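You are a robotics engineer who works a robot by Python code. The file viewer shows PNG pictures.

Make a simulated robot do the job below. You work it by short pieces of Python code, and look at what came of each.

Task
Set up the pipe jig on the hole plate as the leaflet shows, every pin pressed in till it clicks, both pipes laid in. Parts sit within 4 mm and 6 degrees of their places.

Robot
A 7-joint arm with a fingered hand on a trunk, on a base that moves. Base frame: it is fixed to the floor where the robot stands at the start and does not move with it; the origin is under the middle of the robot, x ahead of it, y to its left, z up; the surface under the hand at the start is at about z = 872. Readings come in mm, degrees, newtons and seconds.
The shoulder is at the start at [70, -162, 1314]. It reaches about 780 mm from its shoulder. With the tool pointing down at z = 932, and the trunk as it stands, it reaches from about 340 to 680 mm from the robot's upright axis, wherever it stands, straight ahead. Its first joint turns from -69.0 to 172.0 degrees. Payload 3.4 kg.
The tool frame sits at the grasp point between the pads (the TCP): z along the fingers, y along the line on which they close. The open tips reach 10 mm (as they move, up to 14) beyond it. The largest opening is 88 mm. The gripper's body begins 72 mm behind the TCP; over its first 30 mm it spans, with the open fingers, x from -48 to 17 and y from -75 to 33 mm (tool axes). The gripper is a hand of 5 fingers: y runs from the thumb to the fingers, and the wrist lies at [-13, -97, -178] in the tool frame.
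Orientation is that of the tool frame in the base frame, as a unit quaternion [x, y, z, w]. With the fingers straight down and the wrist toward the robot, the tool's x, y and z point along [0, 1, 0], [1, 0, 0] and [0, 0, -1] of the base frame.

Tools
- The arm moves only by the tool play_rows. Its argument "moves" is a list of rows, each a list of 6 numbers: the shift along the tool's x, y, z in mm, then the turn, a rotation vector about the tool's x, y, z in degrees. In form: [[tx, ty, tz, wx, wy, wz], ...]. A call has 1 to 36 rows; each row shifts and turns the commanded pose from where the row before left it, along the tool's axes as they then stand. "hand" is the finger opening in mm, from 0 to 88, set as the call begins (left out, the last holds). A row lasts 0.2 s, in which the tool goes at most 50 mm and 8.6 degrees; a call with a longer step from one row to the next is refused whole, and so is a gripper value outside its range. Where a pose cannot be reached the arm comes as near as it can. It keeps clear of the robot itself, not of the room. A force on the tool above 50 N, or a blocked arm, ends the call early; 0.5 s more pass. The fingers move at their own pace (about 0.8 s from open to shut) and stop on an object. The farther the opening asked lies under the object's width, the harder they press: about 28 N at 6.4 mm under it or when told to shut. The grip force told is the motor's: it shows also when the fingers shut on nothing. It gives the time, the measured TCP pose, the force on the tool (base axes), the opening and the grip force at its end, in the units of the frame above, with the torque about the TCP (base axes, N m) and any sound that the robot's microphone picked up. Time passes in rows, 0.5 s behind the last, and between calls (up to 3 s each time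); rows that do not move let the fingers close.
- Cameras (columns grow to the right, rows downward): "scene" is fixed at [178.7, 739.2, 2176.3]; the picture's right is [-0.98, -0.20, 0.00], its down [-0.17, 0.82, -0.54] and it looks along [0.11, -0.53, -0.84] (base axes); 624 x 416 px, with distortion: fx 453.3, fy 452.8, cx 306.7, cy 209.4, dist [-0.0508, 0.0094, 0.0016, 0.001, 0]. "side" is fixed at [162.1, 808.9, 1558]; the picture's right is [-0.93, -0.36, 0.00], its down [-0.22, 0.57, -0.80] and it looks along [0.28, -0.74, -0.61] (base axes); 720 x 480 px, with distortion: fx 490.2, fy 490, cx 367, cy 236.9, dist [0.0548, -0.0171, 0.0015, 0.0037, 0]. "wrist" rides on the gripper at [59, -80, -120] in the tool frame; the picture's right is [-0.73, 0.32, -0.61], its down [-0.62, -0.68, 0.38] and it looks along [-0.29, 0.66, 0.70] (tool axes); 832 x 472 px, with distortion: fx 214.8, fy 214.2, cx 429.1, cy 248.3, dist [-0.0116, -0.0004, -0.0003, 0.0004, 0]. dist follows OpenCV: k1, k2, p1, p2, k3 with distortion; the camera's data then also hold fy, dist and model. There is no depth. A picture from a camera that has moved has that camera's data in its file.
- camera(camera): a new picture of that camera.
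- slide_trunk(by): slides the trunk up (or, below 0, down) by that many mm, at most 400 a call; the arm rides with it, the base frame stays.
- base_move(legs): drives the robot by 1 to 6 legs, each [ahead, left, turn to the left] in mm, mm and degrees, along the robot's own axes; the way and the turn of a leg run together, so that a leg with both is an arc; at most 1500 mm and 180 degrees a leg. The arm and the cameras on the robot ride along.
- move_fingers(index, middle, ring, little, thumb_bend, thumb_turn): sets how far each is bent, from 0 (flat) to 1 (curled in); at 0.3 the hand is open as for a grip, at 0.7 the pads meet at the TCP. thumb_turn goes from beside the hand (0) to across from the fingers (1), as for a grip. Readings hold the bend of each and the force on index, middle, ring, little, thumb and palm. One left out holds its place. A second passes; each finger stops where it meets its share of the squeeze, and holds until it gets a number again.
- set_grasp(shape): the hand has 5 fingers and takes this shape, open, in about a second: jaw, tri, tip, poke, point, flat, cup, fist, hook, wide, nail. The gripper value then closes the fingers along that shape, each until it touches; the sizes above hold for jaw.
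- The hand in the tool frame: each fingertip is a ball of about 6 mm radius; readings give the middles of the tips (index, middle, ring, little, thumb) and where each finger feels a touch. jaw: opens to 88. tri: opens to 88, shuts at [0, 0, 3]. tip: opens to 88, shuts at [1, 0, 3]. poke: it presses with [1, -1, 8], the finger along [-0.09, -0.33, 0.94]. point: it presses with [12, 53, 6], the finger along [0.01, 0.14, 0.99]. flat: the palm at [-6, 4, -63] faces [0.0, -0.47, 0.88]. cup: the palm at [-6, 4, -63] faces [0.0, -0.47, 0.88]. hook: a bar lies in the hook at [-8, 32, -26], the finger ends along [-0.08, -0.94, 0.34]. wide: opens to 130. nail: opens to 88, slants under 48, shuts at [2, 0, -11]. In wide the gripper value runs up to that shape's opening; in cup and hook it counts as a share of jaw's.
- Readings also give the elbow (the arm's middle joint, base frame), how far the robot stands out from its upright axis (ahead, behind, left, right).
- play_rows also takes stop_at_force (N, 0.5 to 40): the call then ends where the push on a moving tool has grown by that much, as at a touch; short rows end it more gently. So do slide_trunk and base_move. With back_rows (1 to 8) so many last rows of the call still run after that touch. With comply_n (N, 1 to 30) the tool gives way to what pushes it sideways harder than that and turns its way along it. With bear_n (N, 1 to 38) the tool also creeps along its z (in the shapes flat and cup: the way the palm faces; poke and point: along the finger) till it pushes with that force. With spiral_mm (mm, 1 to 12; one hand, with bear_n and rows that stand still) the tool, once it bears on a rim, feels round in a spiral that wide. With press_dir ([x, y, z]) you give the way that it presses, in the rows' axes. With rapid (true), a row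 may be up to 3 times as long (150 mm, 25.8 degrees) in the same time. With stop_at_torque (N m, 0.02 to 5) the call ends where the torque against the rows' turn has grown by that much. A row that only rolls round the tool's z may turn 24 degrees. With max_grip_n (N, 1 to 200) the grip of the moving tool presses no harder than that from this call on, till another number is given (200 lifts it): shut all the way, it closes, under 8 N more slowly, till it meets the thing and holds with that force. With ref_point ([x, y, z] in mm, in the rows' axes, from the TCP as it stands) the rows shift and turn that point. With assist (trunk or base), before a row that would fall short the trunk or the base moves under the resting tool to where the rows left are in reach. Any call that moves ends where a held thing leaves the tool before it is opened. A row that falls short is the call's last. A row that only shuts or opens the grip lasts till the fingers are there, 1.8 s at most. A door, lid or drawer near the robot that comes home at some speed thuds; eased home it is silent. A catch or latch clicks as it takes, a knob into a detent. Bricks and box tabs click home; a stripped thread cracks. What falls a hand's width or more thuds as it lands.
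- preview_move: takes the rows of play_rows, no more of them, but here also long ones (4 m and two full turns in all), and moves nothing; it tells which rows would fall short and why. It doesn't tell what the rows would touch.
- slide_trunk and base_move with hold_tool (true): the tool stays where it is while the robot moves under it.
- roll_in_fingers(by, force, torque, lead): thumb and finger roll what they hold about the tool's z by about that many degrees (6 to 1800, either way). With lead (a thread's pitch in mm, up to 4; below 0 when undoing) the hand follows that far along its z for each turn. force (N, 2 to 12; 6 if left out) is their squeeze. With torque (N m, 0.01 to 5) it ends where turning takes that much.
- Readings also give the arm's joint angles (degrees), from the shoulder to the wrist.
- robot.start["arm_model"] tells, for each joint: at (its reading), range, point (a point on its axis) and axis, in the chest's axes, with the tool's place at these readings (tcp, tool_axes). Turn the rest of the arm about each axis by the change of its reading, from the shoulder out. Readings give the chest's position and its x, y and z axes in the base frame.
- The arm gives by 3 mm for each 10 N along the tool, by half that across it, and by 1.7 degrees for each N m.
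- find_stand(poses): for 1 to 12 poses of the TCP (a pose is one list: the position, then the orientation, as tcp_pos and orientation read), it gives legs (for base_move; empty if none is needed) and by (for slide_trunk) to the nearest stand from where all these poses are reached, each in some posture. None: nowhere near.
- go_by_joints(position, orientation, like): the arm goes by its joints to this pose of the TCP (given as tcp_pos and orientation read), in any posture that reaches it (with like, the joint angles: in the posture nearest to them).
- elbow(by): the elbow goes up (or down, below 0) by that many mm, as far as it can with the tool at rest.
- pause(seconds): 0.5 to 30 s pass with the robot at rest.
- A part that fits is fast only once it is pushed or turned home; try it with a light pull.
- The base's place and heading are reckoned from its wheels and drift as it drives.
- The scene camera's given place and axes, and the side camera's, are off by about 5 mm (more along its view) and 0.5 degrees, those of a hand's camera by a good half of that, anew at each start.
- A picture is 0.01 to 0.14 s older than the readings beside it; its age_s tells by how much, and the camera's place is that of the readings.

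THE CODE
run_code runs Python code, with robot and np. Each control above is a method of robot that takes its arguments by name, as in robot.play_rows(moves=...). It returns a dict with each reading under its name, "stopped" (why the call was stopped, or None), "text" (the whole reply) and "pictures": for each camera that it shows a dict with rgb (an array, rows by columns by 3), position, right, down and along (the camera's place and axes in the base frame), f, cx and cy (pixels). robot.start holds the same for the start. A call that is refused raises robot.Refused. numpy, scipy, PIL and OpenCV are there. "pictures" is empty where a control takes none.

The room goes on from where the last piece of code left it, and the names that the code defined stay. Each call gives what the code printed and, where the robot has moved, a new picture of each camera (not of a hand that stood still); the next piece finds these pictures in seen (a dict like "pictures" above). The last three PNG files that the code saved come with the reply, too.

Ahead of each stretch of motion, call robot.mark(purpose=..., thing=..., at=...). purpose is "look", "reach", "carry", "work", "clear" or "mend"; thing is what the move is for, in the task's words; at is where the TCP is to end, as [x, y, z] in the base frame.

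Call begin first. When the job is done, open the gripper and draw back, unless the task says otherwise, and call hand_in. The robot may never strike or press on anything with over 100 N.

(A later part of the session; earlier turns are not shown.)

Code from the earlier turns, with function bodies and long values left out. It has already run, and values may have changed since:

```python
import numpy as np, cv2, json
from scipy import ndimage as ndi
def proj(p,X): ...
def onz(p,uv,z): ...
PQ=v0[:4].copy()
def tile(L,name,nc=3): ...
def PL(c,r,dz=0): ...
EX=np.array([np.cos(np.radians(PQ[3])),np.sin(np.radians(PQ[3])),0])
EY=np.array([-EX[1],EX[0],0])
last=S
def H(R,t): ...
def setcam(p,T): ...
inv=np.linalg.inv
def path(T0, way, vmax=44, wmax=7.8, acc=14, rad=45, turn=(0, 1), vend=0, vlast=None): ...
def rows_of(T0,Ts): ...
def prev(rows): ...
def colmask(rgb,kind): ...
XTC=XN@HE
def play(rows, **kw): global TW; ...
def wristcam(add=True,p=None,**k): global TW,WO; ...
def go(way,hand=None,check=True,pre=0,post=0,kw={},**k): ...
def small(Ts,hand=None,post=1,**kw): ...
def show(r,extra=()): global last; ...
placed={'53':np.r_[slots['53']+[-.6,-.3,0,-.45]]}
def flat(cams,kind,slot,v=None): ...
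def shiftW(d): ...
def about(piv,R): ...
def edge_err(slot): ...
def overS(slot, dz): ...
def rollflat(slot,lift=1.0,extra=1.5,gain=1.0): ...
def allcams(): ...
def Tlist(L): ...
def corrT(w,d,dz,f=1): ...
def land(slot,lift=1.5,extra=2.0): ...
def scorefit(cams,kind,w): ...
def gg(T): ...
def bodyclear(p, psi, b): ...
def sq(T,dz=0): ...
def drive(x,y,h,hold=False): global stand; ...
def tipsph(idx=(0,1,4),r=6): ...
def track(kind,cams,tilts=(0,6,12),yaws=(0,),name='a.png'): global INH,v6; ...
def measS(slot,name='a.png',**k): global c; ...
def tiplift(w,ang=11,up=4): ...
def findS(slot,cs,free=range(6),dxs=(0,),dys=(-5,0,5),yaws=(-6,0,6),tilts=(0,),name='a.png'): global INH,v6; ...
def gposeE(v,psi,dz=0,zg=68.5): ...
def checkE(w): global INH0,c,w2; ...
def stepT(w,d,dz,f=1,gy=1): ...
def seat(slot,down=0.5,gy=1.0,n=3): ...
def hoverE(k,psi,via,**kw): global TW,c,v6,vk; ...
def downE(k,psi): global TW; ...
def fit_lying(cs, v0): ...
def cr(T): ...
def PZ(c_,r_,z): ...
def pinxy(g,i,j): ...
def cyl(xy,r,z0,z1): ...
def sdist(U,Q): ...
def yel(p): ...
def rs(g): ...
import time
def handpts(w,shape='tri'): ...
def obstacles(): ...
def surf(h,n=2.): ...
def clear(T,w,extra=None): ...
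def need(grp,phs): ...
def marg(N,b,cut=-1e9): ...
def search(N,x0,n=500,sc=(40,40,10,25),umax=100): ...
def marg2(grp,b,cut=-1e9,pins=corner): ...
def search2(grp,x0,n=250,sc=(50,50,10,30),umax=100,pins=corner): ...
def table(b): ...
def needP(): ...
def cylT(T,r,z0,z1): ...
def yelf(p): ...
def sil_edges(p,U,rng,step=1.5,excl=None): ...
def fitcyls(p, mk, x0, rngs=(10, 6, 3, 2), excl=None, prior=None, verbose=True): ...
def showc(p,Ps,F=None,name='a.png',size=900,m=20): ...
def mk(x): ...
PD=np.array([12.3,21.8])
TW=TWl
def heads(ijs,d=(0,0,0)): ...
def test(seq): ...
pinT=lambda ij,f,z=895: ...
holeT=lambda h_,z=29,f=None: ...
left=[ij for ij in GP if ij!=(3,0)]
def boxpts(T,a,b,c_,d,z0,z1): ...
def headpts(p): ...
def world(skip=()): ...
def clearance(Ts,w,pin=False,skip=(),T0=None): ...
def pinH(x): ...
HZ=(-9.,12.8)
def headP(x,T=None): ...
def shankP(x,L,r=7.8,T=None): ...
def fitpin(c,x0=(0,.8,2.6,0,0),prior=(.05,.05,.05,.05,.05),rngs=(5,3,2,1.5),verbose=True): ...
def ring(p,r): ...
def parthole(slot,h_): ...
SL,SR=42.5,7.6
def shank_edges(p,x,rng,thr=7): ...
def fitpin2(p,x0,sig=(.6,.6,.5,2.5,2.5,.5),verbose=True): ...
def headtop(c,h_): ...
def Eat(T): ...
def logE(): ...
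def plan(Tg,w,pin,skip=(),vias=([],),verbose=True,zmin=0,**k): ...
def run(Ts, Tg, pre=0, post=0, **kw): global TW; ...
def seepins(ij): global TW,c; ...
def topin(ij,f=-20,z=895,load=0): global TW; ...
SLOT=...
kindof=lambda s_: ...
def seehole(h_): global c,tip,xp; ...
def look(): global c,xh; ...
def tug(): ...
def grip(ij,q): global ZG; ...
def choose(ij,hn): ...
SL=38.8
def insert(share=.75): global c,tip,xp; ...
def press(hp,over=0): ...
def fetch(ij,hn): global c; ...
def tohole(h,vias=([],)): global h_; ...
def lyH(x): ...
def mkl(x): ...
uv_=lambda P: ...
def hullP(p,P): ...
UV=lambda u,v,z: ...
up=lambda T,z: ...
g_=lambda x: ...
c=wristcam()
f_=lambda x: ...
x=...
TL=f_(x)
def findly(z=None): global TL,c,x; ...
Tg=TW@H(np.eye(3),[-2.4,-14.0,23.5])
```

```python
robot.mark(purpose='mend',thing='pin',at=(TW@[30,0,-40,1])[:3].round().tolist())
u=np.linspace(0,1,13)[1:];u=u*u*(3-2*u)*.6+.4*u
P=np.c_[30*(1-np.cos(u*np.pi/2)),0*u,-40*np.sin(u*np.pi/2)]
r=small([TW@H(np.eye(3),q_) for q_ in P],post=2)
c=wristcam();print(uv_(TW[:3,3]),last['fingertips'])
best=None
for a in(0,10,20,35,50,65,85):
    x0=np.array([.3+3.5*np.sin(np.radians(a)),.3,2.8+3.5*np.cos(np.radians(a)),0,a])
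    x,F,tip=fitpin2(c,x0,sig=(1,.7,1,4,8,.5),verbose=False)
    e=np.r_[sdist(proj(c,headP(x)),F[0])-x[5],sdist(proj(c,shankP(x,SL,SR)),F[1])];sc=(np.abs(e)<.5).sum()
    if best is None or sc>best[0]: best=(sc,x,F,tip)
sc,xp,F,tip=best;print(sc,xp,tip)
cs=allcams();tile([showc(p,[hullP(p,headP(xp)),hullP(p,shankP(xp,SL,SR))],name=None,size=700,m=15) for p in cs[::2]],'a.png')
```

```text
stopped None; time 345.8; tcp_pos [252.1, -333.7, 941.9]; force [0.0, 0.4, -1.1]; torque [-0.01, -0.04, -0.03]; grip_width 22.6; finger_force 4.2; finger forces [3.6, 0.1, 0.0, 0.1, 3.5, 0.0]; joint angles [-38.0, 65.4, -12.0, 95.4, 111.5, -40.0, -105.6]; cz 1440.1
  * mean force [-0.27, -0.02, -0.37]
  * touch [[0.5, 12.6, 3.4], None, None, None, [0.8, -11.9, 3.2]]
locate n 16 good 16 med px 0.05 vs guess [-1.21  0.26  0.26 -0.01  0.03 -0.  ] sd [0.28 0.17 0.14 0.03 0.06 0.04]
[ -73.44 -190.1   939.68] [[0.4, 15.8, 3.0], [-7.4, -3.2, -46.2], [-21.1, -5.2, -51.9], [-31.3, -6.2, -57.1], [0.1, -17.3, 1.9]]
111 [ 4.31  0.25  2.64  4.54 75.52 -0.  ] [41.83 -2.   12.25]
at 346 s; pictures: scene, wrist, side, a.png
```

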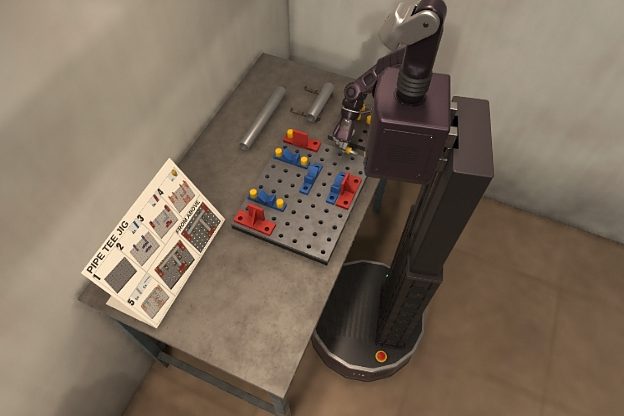

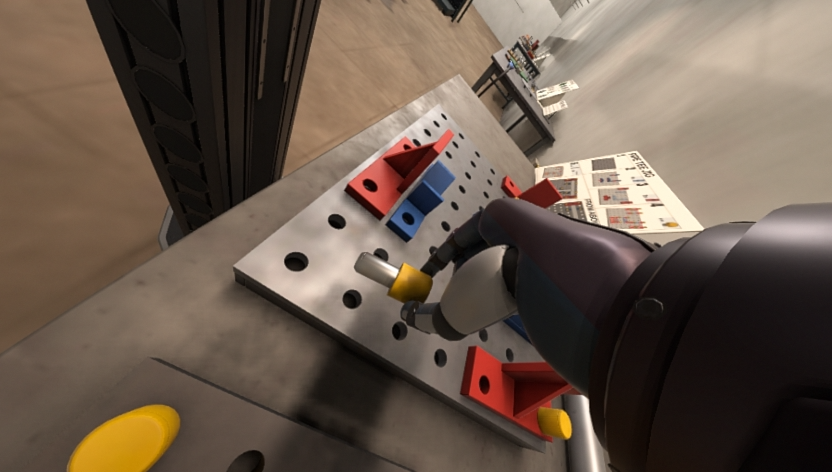

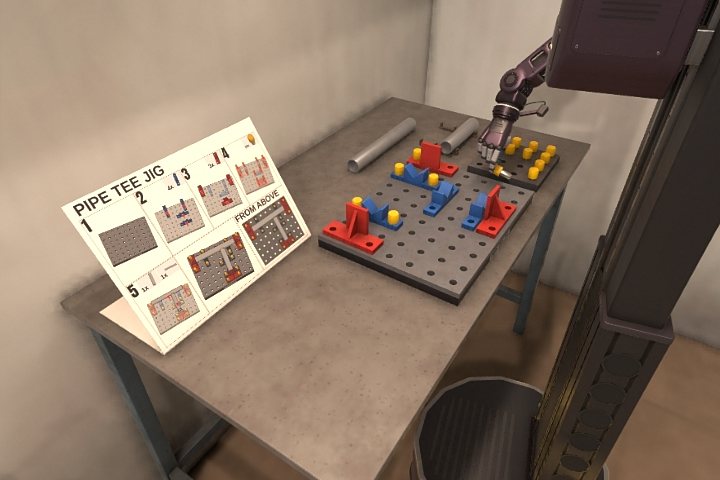

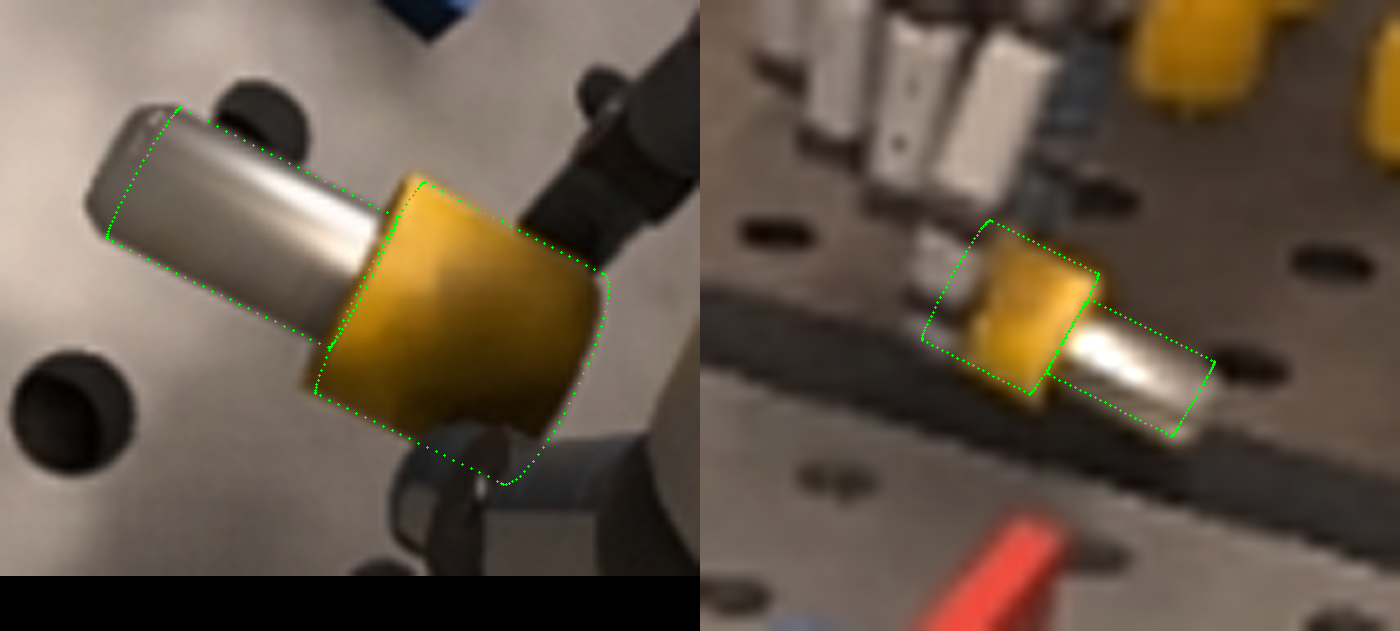

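```python
def swing(angs=(0,10,20,35,50,65,80)):
    global c,xp,F,tip
    c=wristcam(verbose=False);best=None
    for a in angs:
        x0=np.array([.3+4*np.sin(np.radians(a)),.3,2.6+4*np.cos(np.radians(a)),0,a])
        x,F,tip=fitpin2(c,x0,sig=(1,.7,1,4,8,.5),verbose=False)
        e=np.r_[sdist(proj(c,headP(x)),F[0])-x[5],sdist(proj(c,shankP(x,SL,SR)),F[1])];sc=(np.abs(e)<.5).sum()
        if best is None or sc>best[0]: best=(sc,x,F,tip)
    sc,xp,F,tip=best;print(sc,xp,tip,'pinch in pin',(inv(pinH(xp))@[.3,0,2.7,1])[:3])
    cs=allcams();tile([showc(p,[hullP(p,headP(xp)),hullP(p,shankP(xp,SL,SR))],name=None,size=600,m=15) for p in cs[::2]],'a.png')
r=play([[0]*6]*8,max_grip_n=2)
swing()
```

```text
stopped None; time 347.5; tcp_pos [252.3, -333.7, 941.9]; force [-0.9, 0.1, -1.1]; torque [0.05, 0.01, -0.02]; grip_width 21.3; finger_force 2.4; finger forces [1.9, 0.0, 0.0, 0.0, 2.0, 0.1]; joint angles [-38.0, 65.4, -12.0, 95.3, 111.5, -40.1, -105.6]; cz 1440.1
  * mean force [-0.02, 0.21, -0.68]
  * touch [[-1.1, 11.9, 3.7], None, None, None, [0.5, -12.1, 3.2]]
92 [-0.44 -0.71  6.82  1.64 13.05  0.47] [ 8.32 -1.82 44.61] pinch in pin [ 1.66  0.6  -3.87]
at 348 s; pictures: scene, wrist, side, a.png
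```

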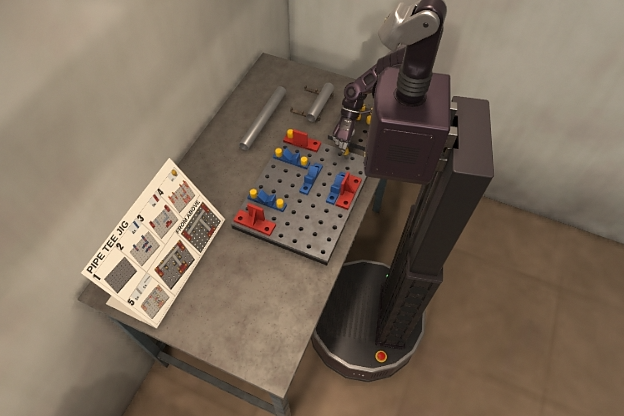

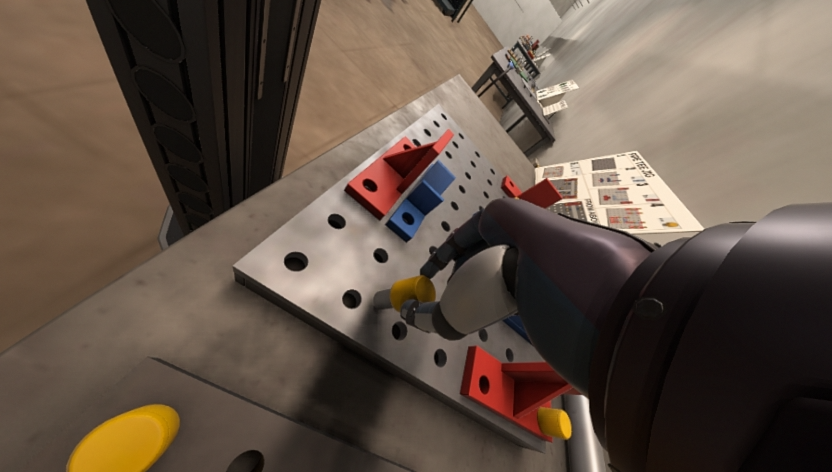

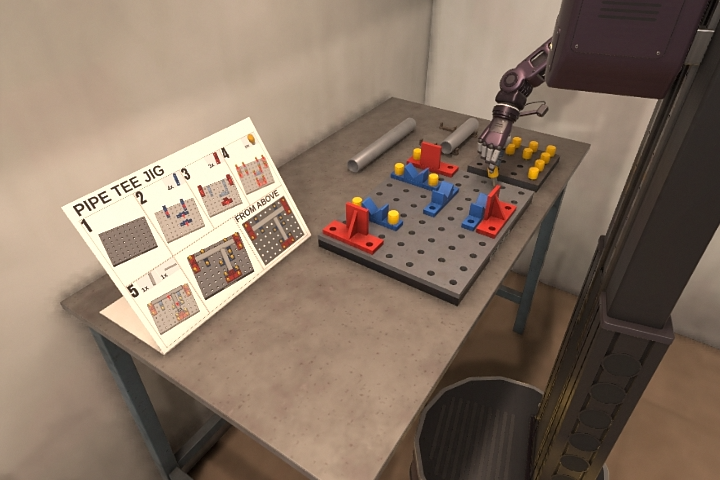

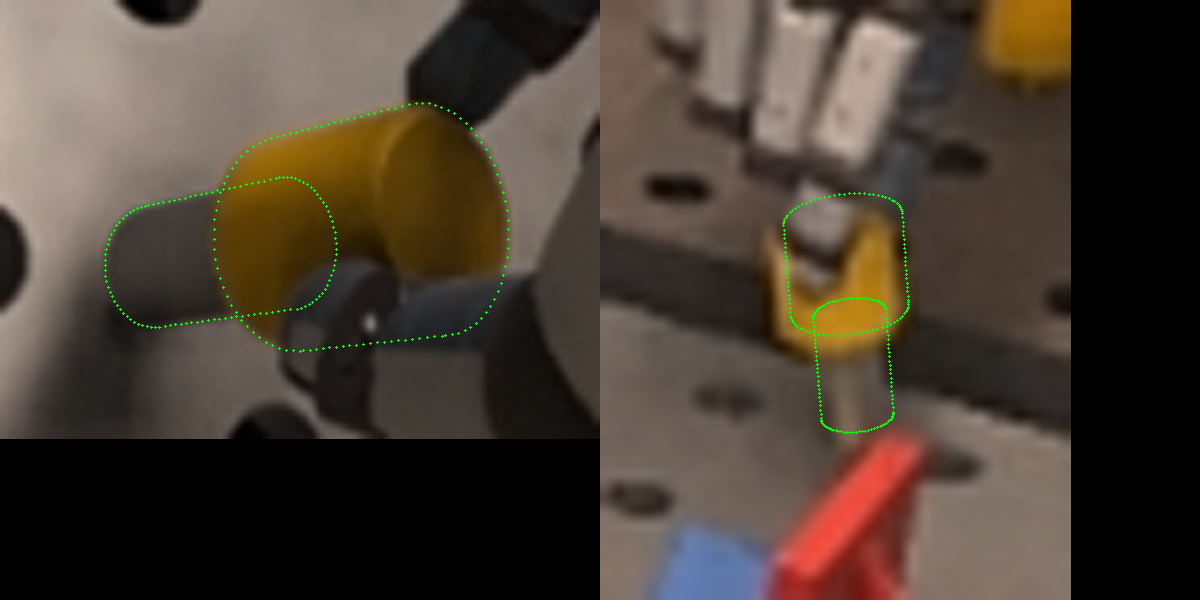

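```python
h_=(6,3)
Tg=holeT(h_,68,f=8)@H(np.eye(3),[-8,1.5,0])
robot.mark(purpose='carry',thing='pin',at=holeT(h_)[:3,3].round().tolist())
Ts=path(TW,[np.r_[TW[:2,3]+6*EX[:2]+8*EY[:2],956],np.r_[Tg[:2,3]-10*EX[:2]-10*EY[:2],956],Tg],vmax=16,wmax=6.5,acc=4,rad=14,turn=(.05,.95));print(len(Ts))
run(Ts,Tg,pre=1,post=1,max_grip_n=4.5)
swing((0,10,20,30));logE()
w=flat([c],'V','53',placed['53']);placed['53']=w
print('tip - hole',(TW@np.r_[tip,1])[:3]-parthole('53',h_),'TCP',TW[:3,3]-PL(*h_),last['fingertips'])
showc(c,[hullP(c,headP(xp)),hullP(c,shankP(xp,SL,SR)),ring(parthole('53',h_),8.1)],F,size=800,m=15,name='b.png')
```

```text
18
stopped None; time 351.8; tcp_pos [346.0, -269.3, 953.6]; force [0.0, 1.1, -0.4]; torque [-0.02, -0.01, 0.0]; grip_width 21.2; finger_force 4.8; finger forces [3.5, 0.0, 0.1, 0.0, 3.6, 0.1]; joint angles [-33.7, 15.8, 10.0, 117.5, 15.4, -48.5, 5.4]; cz 1440.1
  * touch [[0.1, 11.3, 3.2], None, None, None, [0.4, -11.1, 2.9]]
93 [-0.47 -0.82  6.65  0.62 13.22 -0.06] [ 8.4  -1.24 44.42] pinch in pin [ 1.65  0.78 -3.68]
53 flat OFF [-0.39 -0.11  0.   -0.37] holes [array([-0.7 , -0.04]), array([-0.08, -0.18])]
tip - hole [ 1.24  1.63 10.98] TCP [ 1.17 -6.91 67.6 ] [[1.0, 15.8, 3.0], [-6.8, -2.7, -45.5], [-21.1, -3.9, -53.7], [-31.0, -5.9, -57.6], [1.0, -16.5, 2.0]]
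at 352 s; pictures: scene, wrist, side, a.png, b.png
```

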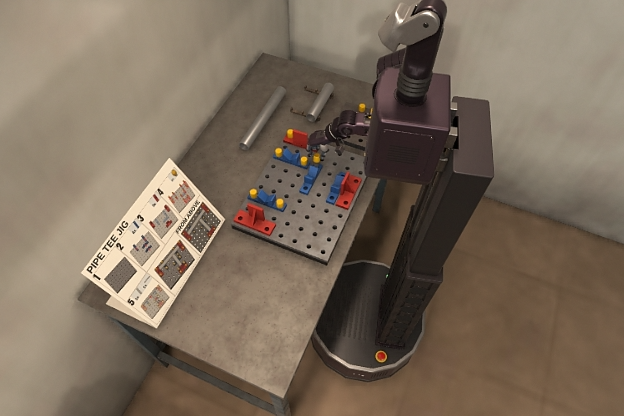

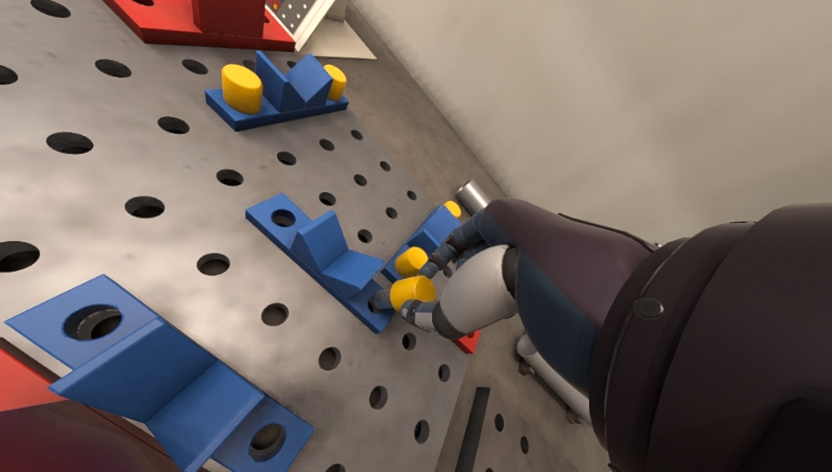

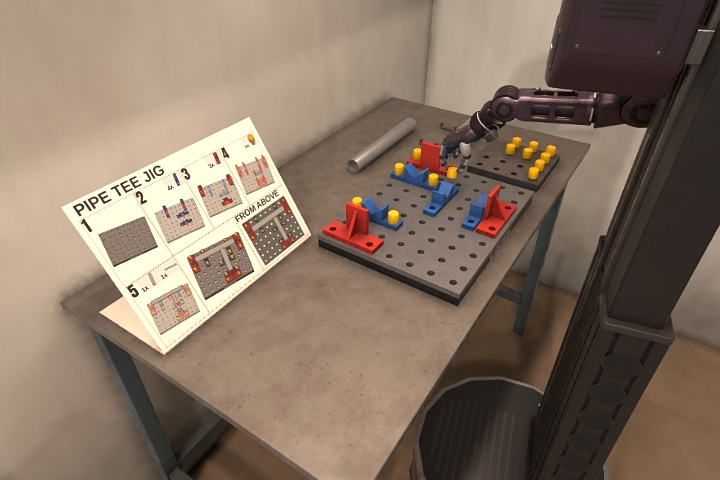

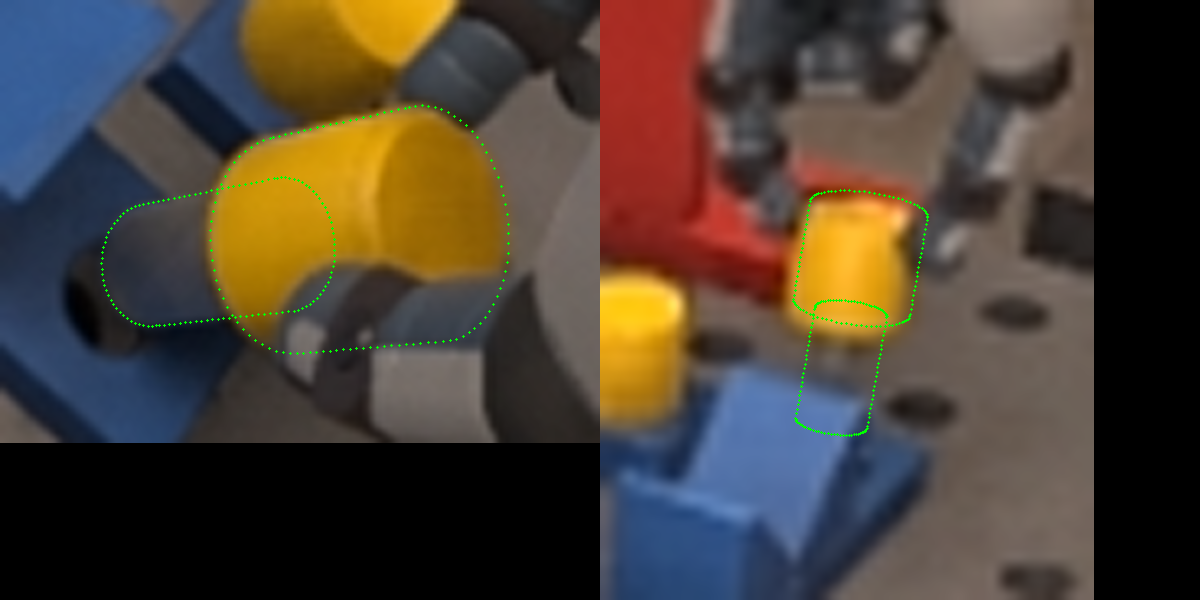

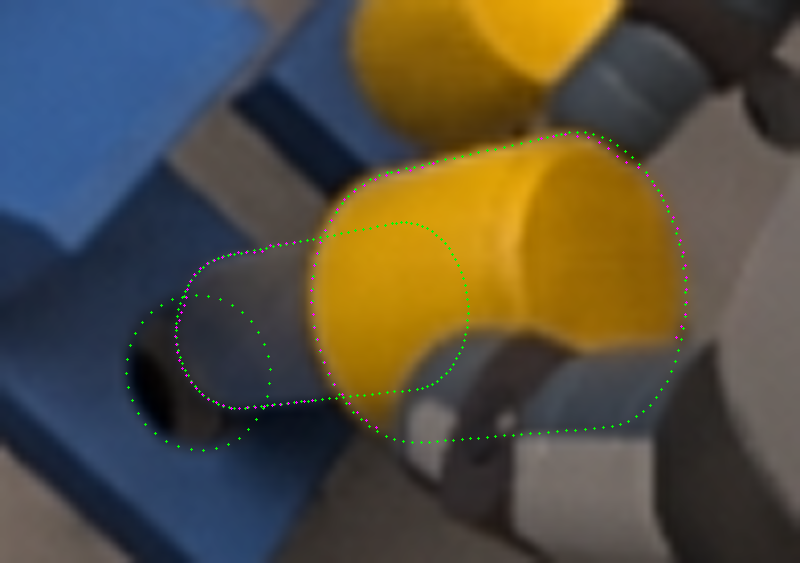

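```python
robot.mark(purpose='work',thing='pin',at=holeT(h_,50)[:3,3].round().tolist())
D=[(-1.8,-.3,-2),(-2.4,-.4,-5),(-2.4,-.2,-7.5),(-2.4,1.2,-9.5),(-2.4,3.5,-11),(-2.3,6.2,-12.5),(-2.3,8.5,-14.3),(-2.3,9.6,-16.3)]
r=small([shiftW(np.array(d)) for d in D],post=1,stop_at_force=3)
swing((0,6,13));print('TCP',TW[:3,3]-PL(*h_),last['fingertips'])
w=flat([c],'V','53',placed['53'])
showc(c,[hullP(c,headP(xp)),ring(parthole('53',h_),8.1)],F,size=800,m=15,name='b.png')
```

```text
stopped None; time 353.9; tcp_pos [343.4, -258.3, 938.3]; force [1.0, -0.2, 2.3]; torque [0.01, 0.04, 0.03]; grip_width 21.4; finger_force 4.5; finger forces [4.0, 0.0, 0.0, 0.0, 4.0, 0.0]; joint angles [-33.3, 13.7, 8.5, 114.8, 13.2, -45.8, 4.8]; cz 1440.2
  * touch [[-0.1, 11.7, 2.9], None, None, None, [0.1, -12.6, 1.9]]
76 [-2.71 -0.6   6.11 -5.3  -2.72  0.11] [-4.54  2.98 44.7 ] pinch in pin [ 2.84  0.92 -3.48]
TCP [-1.51  3.61 52.21] [[1.0, 15.8, 3.0], [-6.8, -2.7, -45.5], [-21.1, -3.9, -53.7], [-31.0, -5.9, -57.6], [1.0, -16.5, 2.0]]
53 flat OFF [-0.46 -0.15  0.   -0.32] holes [array([-0.73, -0.09]), array([-0.19, -0.21])]
at 354 s; pictures: scene, wrist, side, a.png, b.png
```

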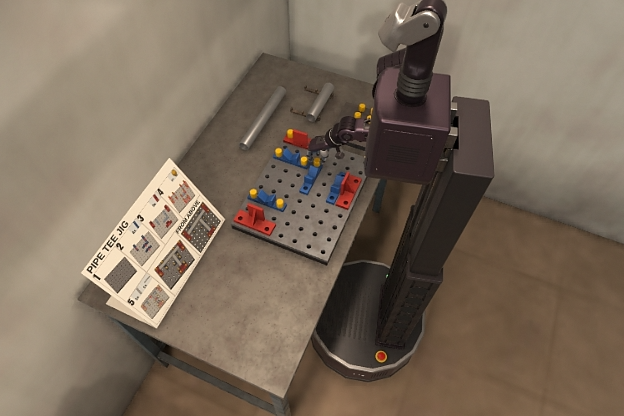

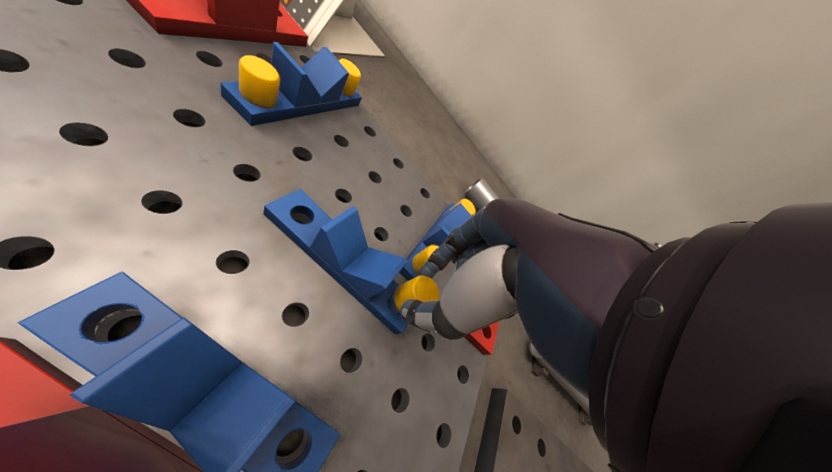

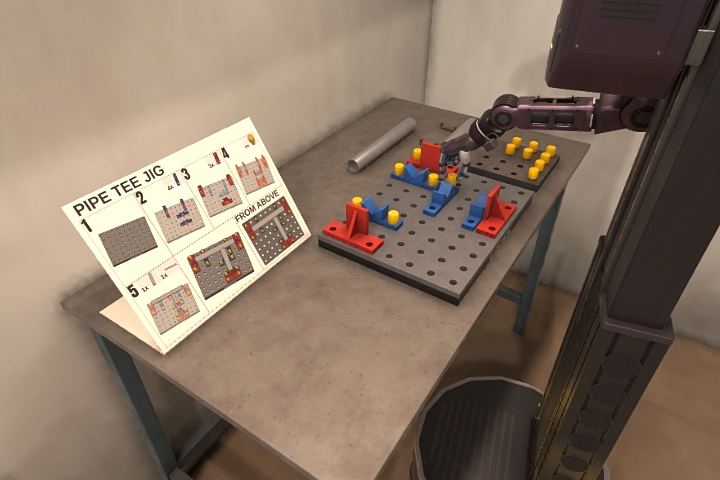

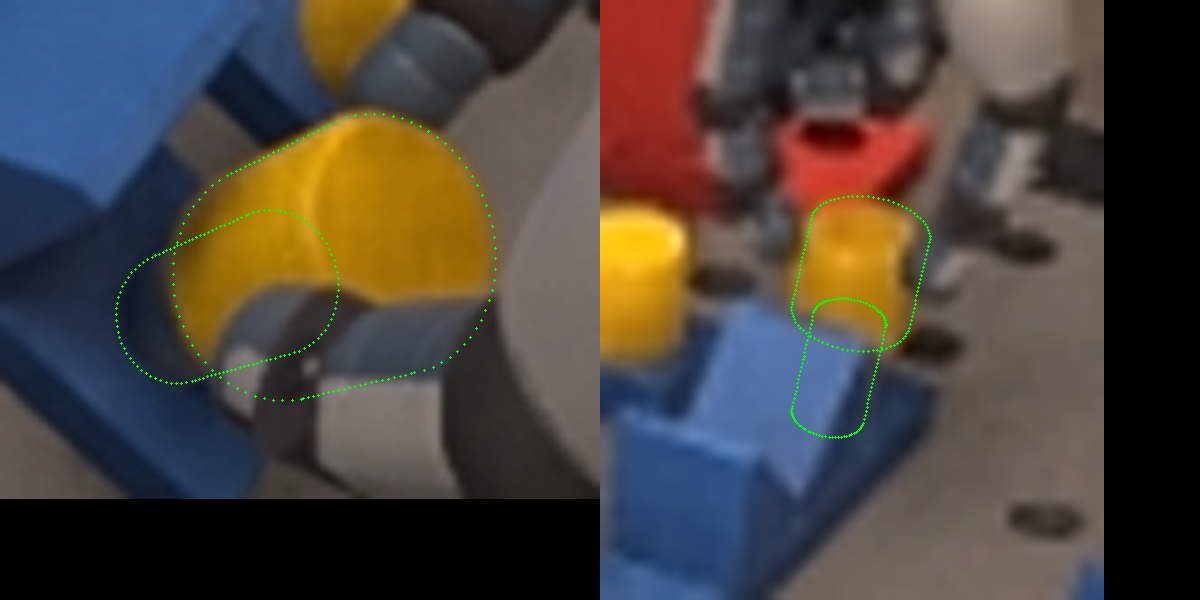

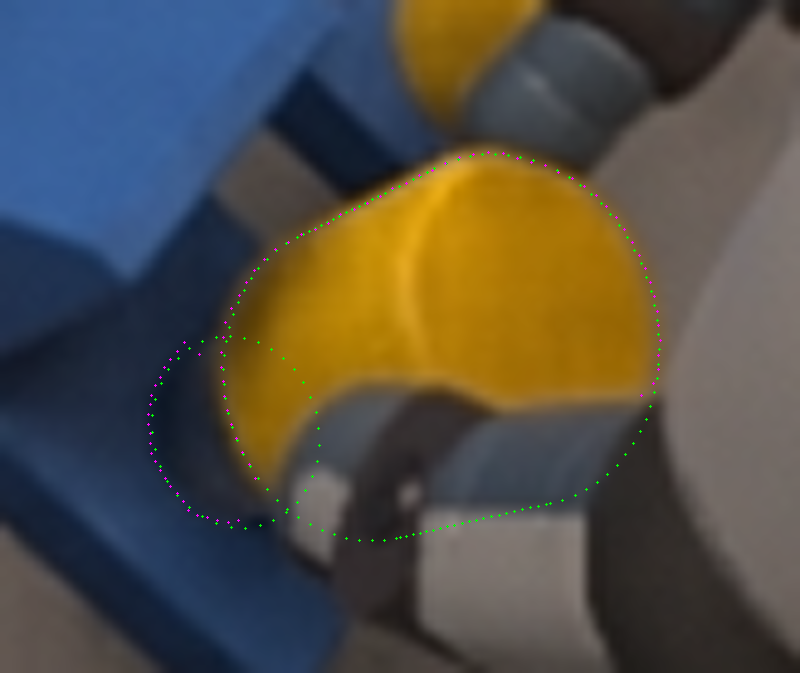

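```python
r=play([[0]*6]+rows_of(TW,[shiftW([.3,-1,6]),shiftW([.6,-2.5,14]),shiftW([.6,-3,17])]),hand=34)
r=robot.set_grasp(shape='tri');show(r)
c=wristcam(verbose=False);logE()
x,F,s=fitcyls(c,lambda x:[cylT(H(np.eye(3),PL(*h_)+x[:3]),x[3],-PD[1],0)],np.array([0,0,50,12.3]),rngs=(6,3,2),prior=np.array([.4,.4,.05,1.]))
print('TCP',TW[:3,3]-PL(*h_));showc(c,[cylT(H(np.eye(3),PL(*h_)+x[:3]),x[3],-PD[1],0)],F,size=600,m=25)
hx=x.copy()
```

```text
stopped None; time 355.7; tcp_pos [343.8, -262.5, 953.3]; force [-0.1, -0.6, 0.1]; torque [-0.01, -0.01, 0.02]; grip_width 35.3; finger_force 0.0; finger forces [0.0, 0.1, 0.0, 0.0, 0.0, 0.0]; joint angles [-34.0, 14.8, 9.5, 118.3, 14.1, -48.9, 5.5]; cz 1440.1
stopped None; time 356.6; tcp_pos [343.9, -262.6, 953.2]; force [0.2, 0.5, -0.7]; torque [0.0, 0.02, -0.02]; grip_width 82.8; finger_force 0.1; finger forces [0.1, 0.0, 0.1, 0.0, 0.0, 0.0]; joint angles [-34.0, 14.8, 9.5, 118.3, 14.1, -48.8, 5.5]; cz 1440.1
fit [-0.32 -0.56 51.92 12.23] n [78] mad 0.14
TCP [-0.82  0.05 68.05]
at 357 s; pictures: scene, wrist, side, a.png
```

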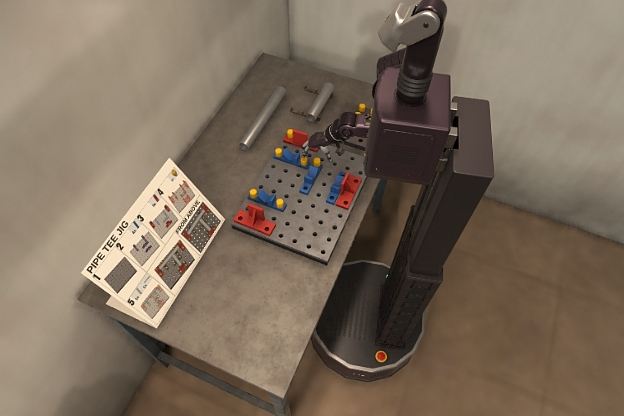

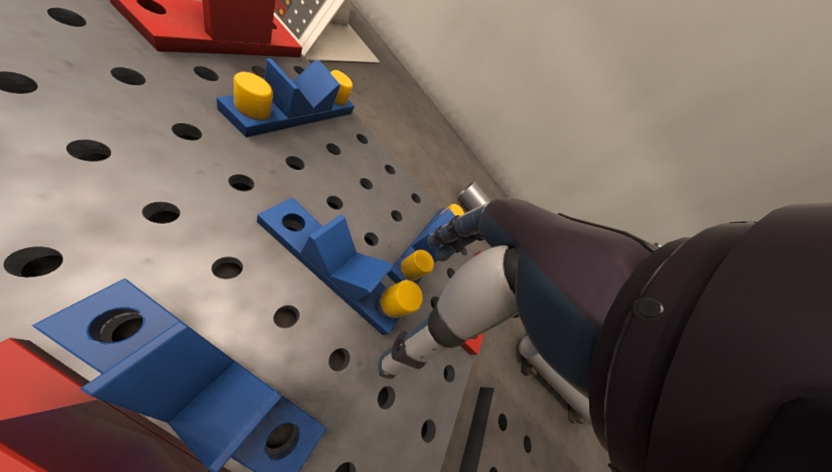

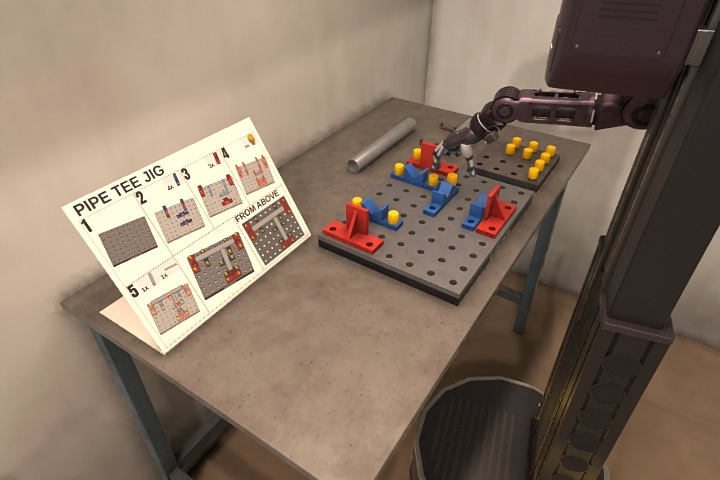

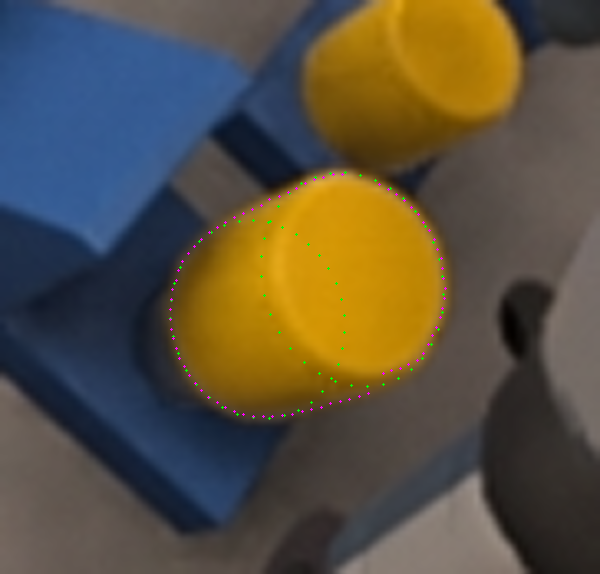

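```python
robot.mark(purpose='work',thing='pin',at=holeT(h_,28)[:3,3].round().tolist())
r=small([shiftW([-.2*f,-.5*f,-22.2*f]) for f in(.1,.3,.6,.87,1)],post=0,hand=36)
r=play([[0]*6]*3,hand=0,max_grip_n=14)
c=wristcam(verbose=False);print('TCP',TW[:3,3]-PL(*h_),last['fingertips'])
ZG=TW[2,3]-PQ[2]-(hx[2]-9);print(ZG)
assert min(r['finger forces'][i] for i in(0,1,4))>1.5
hp=(TW@[0,.5,0,1])[:3]-PL(*h_)
press(hp)
```

```text
stopped None; time 358.1; tcp_pos [342.5, -263.2, 931.7]; force [0.6, 0.6, 0.3]; torque [0.01, 0.04, 0.02]; grip_width 36.3; finger_force 0.1; finger forces [0.0, 0.0, 0.1, 0.0, 0.1, 0.1]; joint angles [-33.1, 14.2, 8.5, 113.3, 13.8, -44.6, 4.7]; cz 1440.1
stopped None; time 360.0; tcp_pos [342.7, -263.4, 931.7]; force [-0.8, 0.2, 0.5]; torque [0.0, -0.02, 0.0]; grip_width 18.3; finger_force 9.7; finger forces [4.3, 5.2, 0.0, 0.1, 9.2, 0.1]; joint angles [-33.1, 14.2, 8.5, 113.3, 13.7, -44.6, 4.7]; cz 1440.1
  * mean force [-0.01, -0.08, 0.01]
  * touch [[6.1, 11.4, 2.9], [-5.5, 12.1, 3.2], None, None, [-1.6, -12.4, 1.9]]
TCP [-1.37  0.12 46.19] [[7.4, 14.1, 3.2], [-7.1, 15.0, 2.9], [-20.3, -5.6, -51.4], [-29.4, -6.7, -56.9], [0.0, -16.1, 1.5]]
3.2688656500899427
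stopped None; time 361.8; tcp_pos [342.9, -261.8, 911.8]; force [-2.5, 0.6, 18.2]; torque [0.01, 0.03, 0.04]; grip_width 16.4; finger_force 19.6; finger forces [10.7, 12.5, 0.0, 0.0, 21.9, 0.1]; joint angles [-31.6, 13.9, 7.4, 107.8, 13.7, -40.1, 3.9]; cz 1441.0
  * touch [[4.3, 10.0, 3.1], [-6.2, 10.3, 2.6], None, None, [-0.5, -12.2, 2.0]]
  * heard snap
  (pose from readings) [-1.89 -0.39  8.68]
stopped None; time 362.7; tcp_pos [342.8, -261.6, 913.5]; force [1.6, 2.4, -2.1]; torque [0.0, -0.04, -0.02]; grip_width 15.3; finger_force 19.7; finger forces [10.3, 10.1, 0.0, 0.0, 16.4, 0.0]; joint angles [-32.2, 13.9, 7.6, 109.2, 13.7, -41.4, 4.1]; cz 1440.9
  * touch [[4.6, 11.0, 4.1], [-7.1, 11.9, 2.9], None, None, [-0.1, -12.3, 1.4]]
  (pose from readings) [  0.01   0.19 -11.13]
at 363 s; pictures: scene, wrist, side
```

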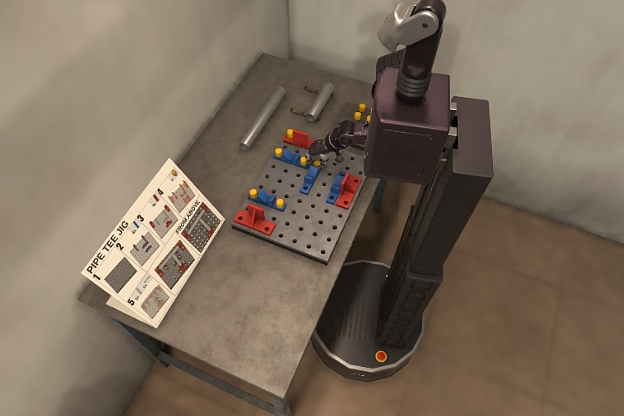

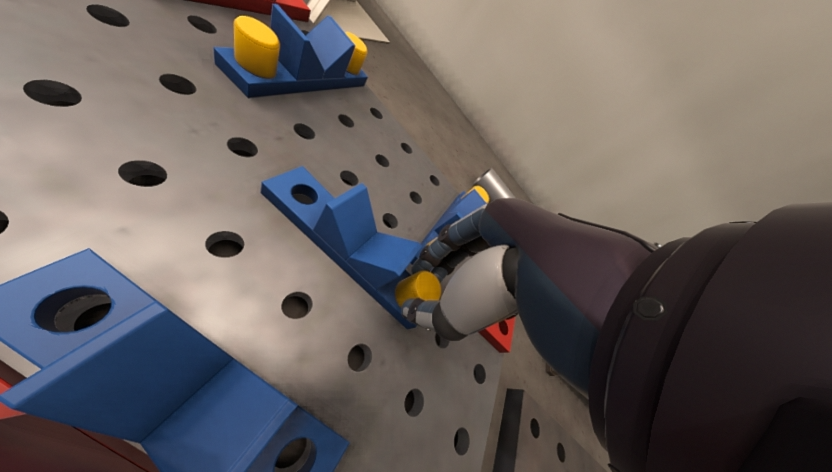

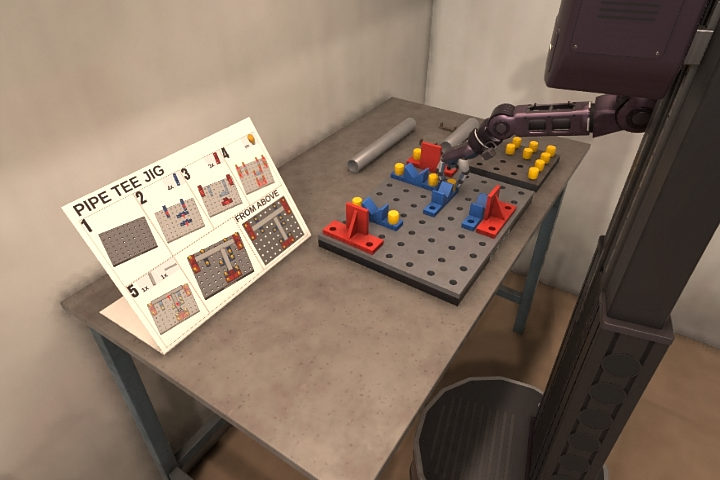

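```python
def grip(ij,q):
    global ZG
    d=q-[.1,.5,-6]
    if np.linalg.norm(d[:2])<1.3: d[:2]=0
    if abs(d[2])<2.2: d[2]=0
    rows=[np.r_[d*.85,0,0,0]]+[[0]*6]*5 if d.any() else [[0]*6]*3
    r=play(rows,hand=14.5,max_grip_n=10)
    if min(r['finger forces'][i] for i in(0,1,4))<1.5: r=play([[0]*6]*2)
    ff=r['finger forces'];assert 14<r['grip_width']<23 and min(ff[0],ff[1],ff[4])>1.2,('bad grip',r['grip_width'],ff)
    q=seepins(ij);print('gripped',q,r['fingertips'][:2],r['fingertips'][4]);ZG=q[2]-HZ[0];left.remove(ij)
def draw(h):
    global c
    robot.mark(purpose='carry',thing='pin',at=holeT(h)[:3,3].round().tolist())
    r=play([[0,0,-d,0,0,0] for d in(3,6,8,7,3)])
    c=setcam(robot.camera(camera='wrist')['pictures']['wrist'],TW@XTC)
    xh,F,sd=fitpin(c,x0=(0,.5,ZG,0,0),prior=(.1,.1,.8,.1,.1),verbose=False);print('drawn',xh,r['fingertips'][:2],r['fingertips'][4])
    assert abs(xh[0])<2 and np.abs(xh[3:]).max()<6
def plan(Tg,w,pin,skip=(),vias=([],),verbose=True,zmin=0,**k):
    p0=TW[:3,3];p1=Tg[:3,3];best=None
    c0=clearance([TW],w,False,skip)[0,0];c1=clearance([Tg],w,False,skip,T0=Tg)[0,0]
    for z in range(int(max(p0[2]+34,p1[2]+14,zmin)),1060,6):
      for via in vias:
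        for turn in((.1,.9),(.2,.8)):
            way=[np.r_[p0[:2],z]]+[np.r_[v[:2],z] for v in via]+[np.r_[p1[:2],z],Tg]
            Ts=path(TW,way,rad=26,turn=turn,**{'acc':12,**k});cl=clearance(Ts,w,pin,skip)
            P=np.array([T[:3,3] for T in Ts]);Pp=np.vstack([p0,P[:-1]])
            n0=np.linalg.norm(Pp[:,:2]-p0[:2],axis=1)<2;n1=np.linalg.norm(P[:,:2]-p1[:2],axis=1)<2
            needh=np.where(n0,min(12,c0-1.5),np.where(n1,min(12,c1-1.5),12));needp=np.where(n0,2,np.where(n1,2,13))
            if (cl[:,0]>=needh).all() and (cl[:,1]>=needp).all():
                if best is None or len(Ts)<len(best[0]): best=(Ts,z,turn,cl,via)
      if best and z>best[1]+30: break
      if best and len(vias)==1: break
    if verbose: print('plan rows',len(best[0]),'z',best[1],best[2],'via',len(best[4]),'ends clear %.0f %.0f'%(c0,c1))
    return best[0]
def tohole(h,vias=([],)):
    global h_
    draw(h);h_=h
    Tg=H(np.eye(3),np.r_[(parthole(SLOT[h_],h_)-PL(*h_))[:2]*.7,0])@holeT(h_,63.5+ZG)@H(np.eye(3),[0,-.3,0])
    run(plan(Tg,22,True,vias=vias,vmax=36,acc=8,wmax=7),Tg,post=1)
    return seehole(h_)
PINL=47.
fetch((2,2),(4,3))
d=tohole((4,3),vias=([],[PL(6,3.9)]))
```

```text
head top (array([34.9, 12.1]), 55)
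pick at 30
plan rows 13 z 948 (0.1, 0.9) via 0 ends clear 1 8
stopped None; time 367.2; tcp_pos [232.5, -553.2, 899.1]; force [0.3, 0.6, 0.3]; torque [0.0, -0.04, -0.01]; grip_width 39.1; finger_force 0.1; finger forces [0.0, 0.0, 0.0, 0.0, 0.0, 0.0]; joint angles [-20.6, 65.6, -45.0, 43.4, 15.5, 42.8, 45.9]; cz 1440.7
hand off plan [-2.5 -1.9  5.5] r 12.3 n [109, 127, 82] mad 0.22
pin top in tool [ 1.16  3.63 -1.68]
stopped None; time 368.7; tcp_pos [233.8, -551.4, 896.3]; force [-0.5, -0.2, 0.2]; torque [0.03, 0.01, -0.03]; grip_width 22.3; finger_force 10.3; finger forces [3.9, 4.4, 0.0, 0.0, 7.7, 0.1]; joint angles [-19.5, 65.0, -45.5, 42.5, 14.8, 42.9, 46.2]; cz 1440.7
  * mean force [-0.36, 0.06, -0.01]
  * touch [[5.0, 13.0, 3.5], [-4.6, 12.4, 3.0], None, None, [0.4, -10.5, 2.0]]
hand off plan [-0.1 -0.3  0.3] r 12.3 n [115, 132, 60] mad 0.23
gripped [ 0.49  1.1  -5.07] [[7.8, 16.0, 2.7], [-7.6, 16.4, 3.0]] [-0.6, -15.3, 2.5]
stopped None; time 370.2; tcp_pos [232.9, -550.1, 923.6]; force [-0.1, -0.2, -0.7]; torque [0.0, -0.01, 0.0]; grip_width 22.3; finger_force 10.0; finger forces [3.8, 4.5, 0.0, 0.0, 7.7, 0.1]; joint angles [-29.1, 71.7, -40.5, 54.2, 22.3, 39.0, 42.2]; cz 1440.7
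  * touch [[5.3, 13.2, 3.0], [-4.9, 11.7, 3.1], None, None, [1.0, -10.9, 2.0]]
drawn [1.32 1.94 3.26 0.34 0.46] [[7.8, 16.0, 2.7], [-7.6, 16.4, 3.0]] [-0.6, -15.3, 2.5]
plan rows 20 z 996 (0.1, 0.9) via 1 ends clear 22 20
Traceback (most recent call last):
  File "code173", line 43, in <module>
    d=tohole((4,3),vias=([],[PL(6,3.9)]))
  File "code173", line 39, in tohole
    run(plan(Tg,22,True,vias=vias,vmax=36,acc=8,wmax=7),Tg,post=1)
    ~~~^^^^^^^^^^^^^^^^^^^^^^^^^^^^^^^^^^^^^^^^^^^^^^^^^^^^^^^^^^^
  File "code135", line 35, in run
    if f: raise RuntimeError(f)
          ^^^^^^^^^^^^^^^^^^^^^
RuntimeError: row 16 (row 16: joint 5 at its end (1 is at the shoulder); short by 27.0 mm and 1.0 degrees; another posture of the arm reaches the last pose; with assist the robot looks for a place from which the rows are in reach)
at 370 s; pictures: scene, wrist, side, a.png
```

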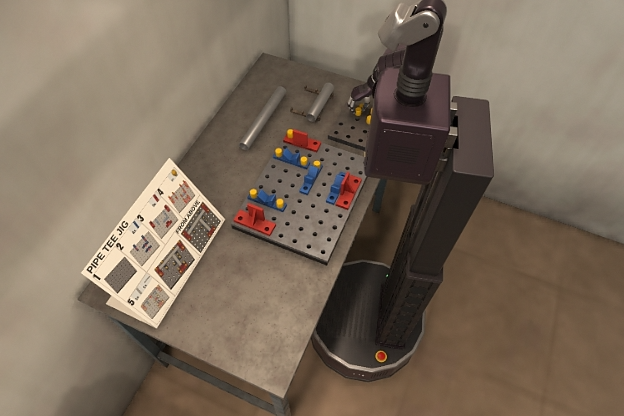

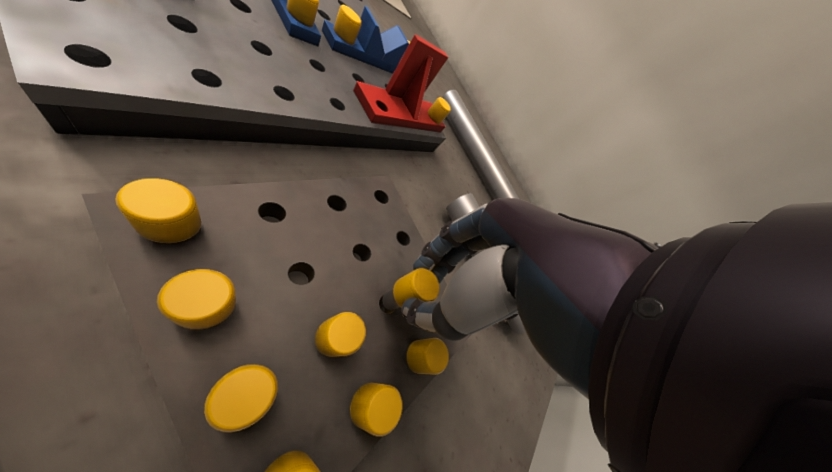

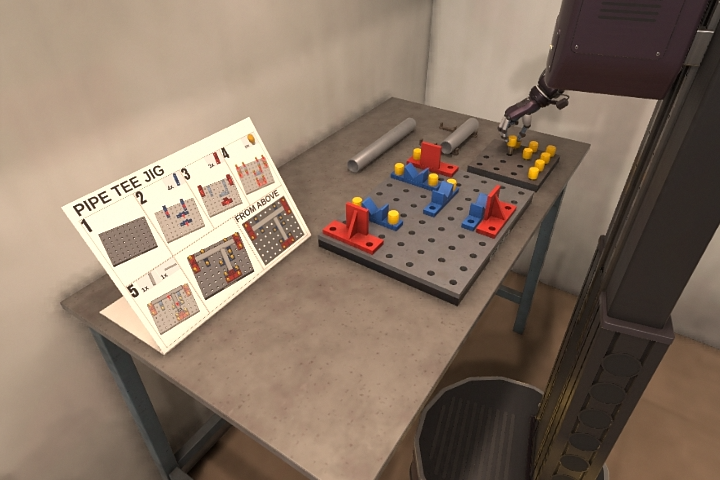

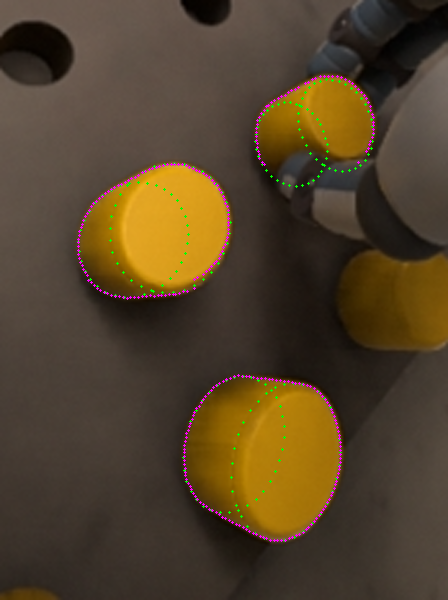

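```python
def cands(Tg,w,pin,skip=(),vias=([],),zmin=0,turns=((.1,.9),(.2,.8),(.1,.5),(.5,.92)),span=45,**k):
    p0=TW[:3,3];p1=Tg[:3,3];out=[]
    c0=clearance([TW],w,False,skip)[0,0];c1=clearance([Tg],w,False,skip,T0=Tg)[0,0]
    for z in range(int(max(p0[2]+34,p1[2]+14,zmin)),1070,8):
      if out and z>min(o[1] for o in out)+span: break
      for iv,via in enumerate(vias):
        for turn in turns:
            way=[np.r_[p0[:2],z]]+[np.r_[v[:2],z] for v in via]+[np.r_[p1[:2],z],Tg]
            Ts=path(TW,way,rad=26,turn=turn,**{'acc':12,**k})
            if len(Ts)>34: continue
            cl=clearance(Ts,w,pin,skip)
            P=np.array([T[:3,3] for T in Ts]);Pp=np.vstack([p0,P[:-1]])
            n0=np.linalg.norm(Pp[:,:2]-p0[:2],axis=1)<2;n1=np.linalg.norm(P[:,:2]-p1[:2],axis=1)<2
            needh=np.where(n0,min(12,c0-1.5),np.where(n1,min(12,c1-1.5),12));needp=np.where(n0,2,np.where(n1,2,13))
            if (cl[:,0]>=needh).all() and (cl[:,1]>=needp).all(): out.append((len(Ts),z,iv,turn,Ts))
    return sorted(out,key=lambda o:o[:2])
def plan(Tg,w,pin,skip=(),vias=([],),zmin=0,then=(),nmax=40,**k):
    for o in cands(Tg,w,pin,skip,vias,zmin,**k)[:nmax]:
        rows=rows_of(TW,o[4]+list(then))
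        if prev(rows) is None: print('plan',o[:4]);return o[4]
    raise RuntimeError('no path')
def holeTg(h): return H(np.eye(3),np.r_[(parthole(SLOT[h],h)-PL(*h))[:2]*.7,0])@holeT(h,63.5+ZG)@H(np.eye(3),[0,-.3,0])
KW=dict(vmax=36,acc=8,wmax=7)
for h in[(4,3),(6,5),(4,5),(8,2),(6,6)]:
    Tg=holeTg(h);t=time.time()
    try: plan(Tg,22,True,vias=([],[PL(6,3.9)]) if h[0]==4 else ([],),then=[up(Tg,-48)],nmax=14,**KW);print(h,'ok',time.time()-t)
    except RuntimeError as e: print(h,e,time.time()-t)
```

```text
(4, 3) no path 82.01755023002625
plan (15, 966, 0, (0.1, 0.9))
(6, 5) ok 20.17550778388977
plan (20, 998, 0, (0.1, 0.9))
(4, 5) ok 77.755375623703
plan (14, 966, 0, (0.1, 0.9))
(8, 2) ok 17.214645624160767
plan (15, 966, 0, (0.1, 0.9))
(6, 6) ok 19.150518894195557
at 370 s; pictures: scene, wrist, side
```

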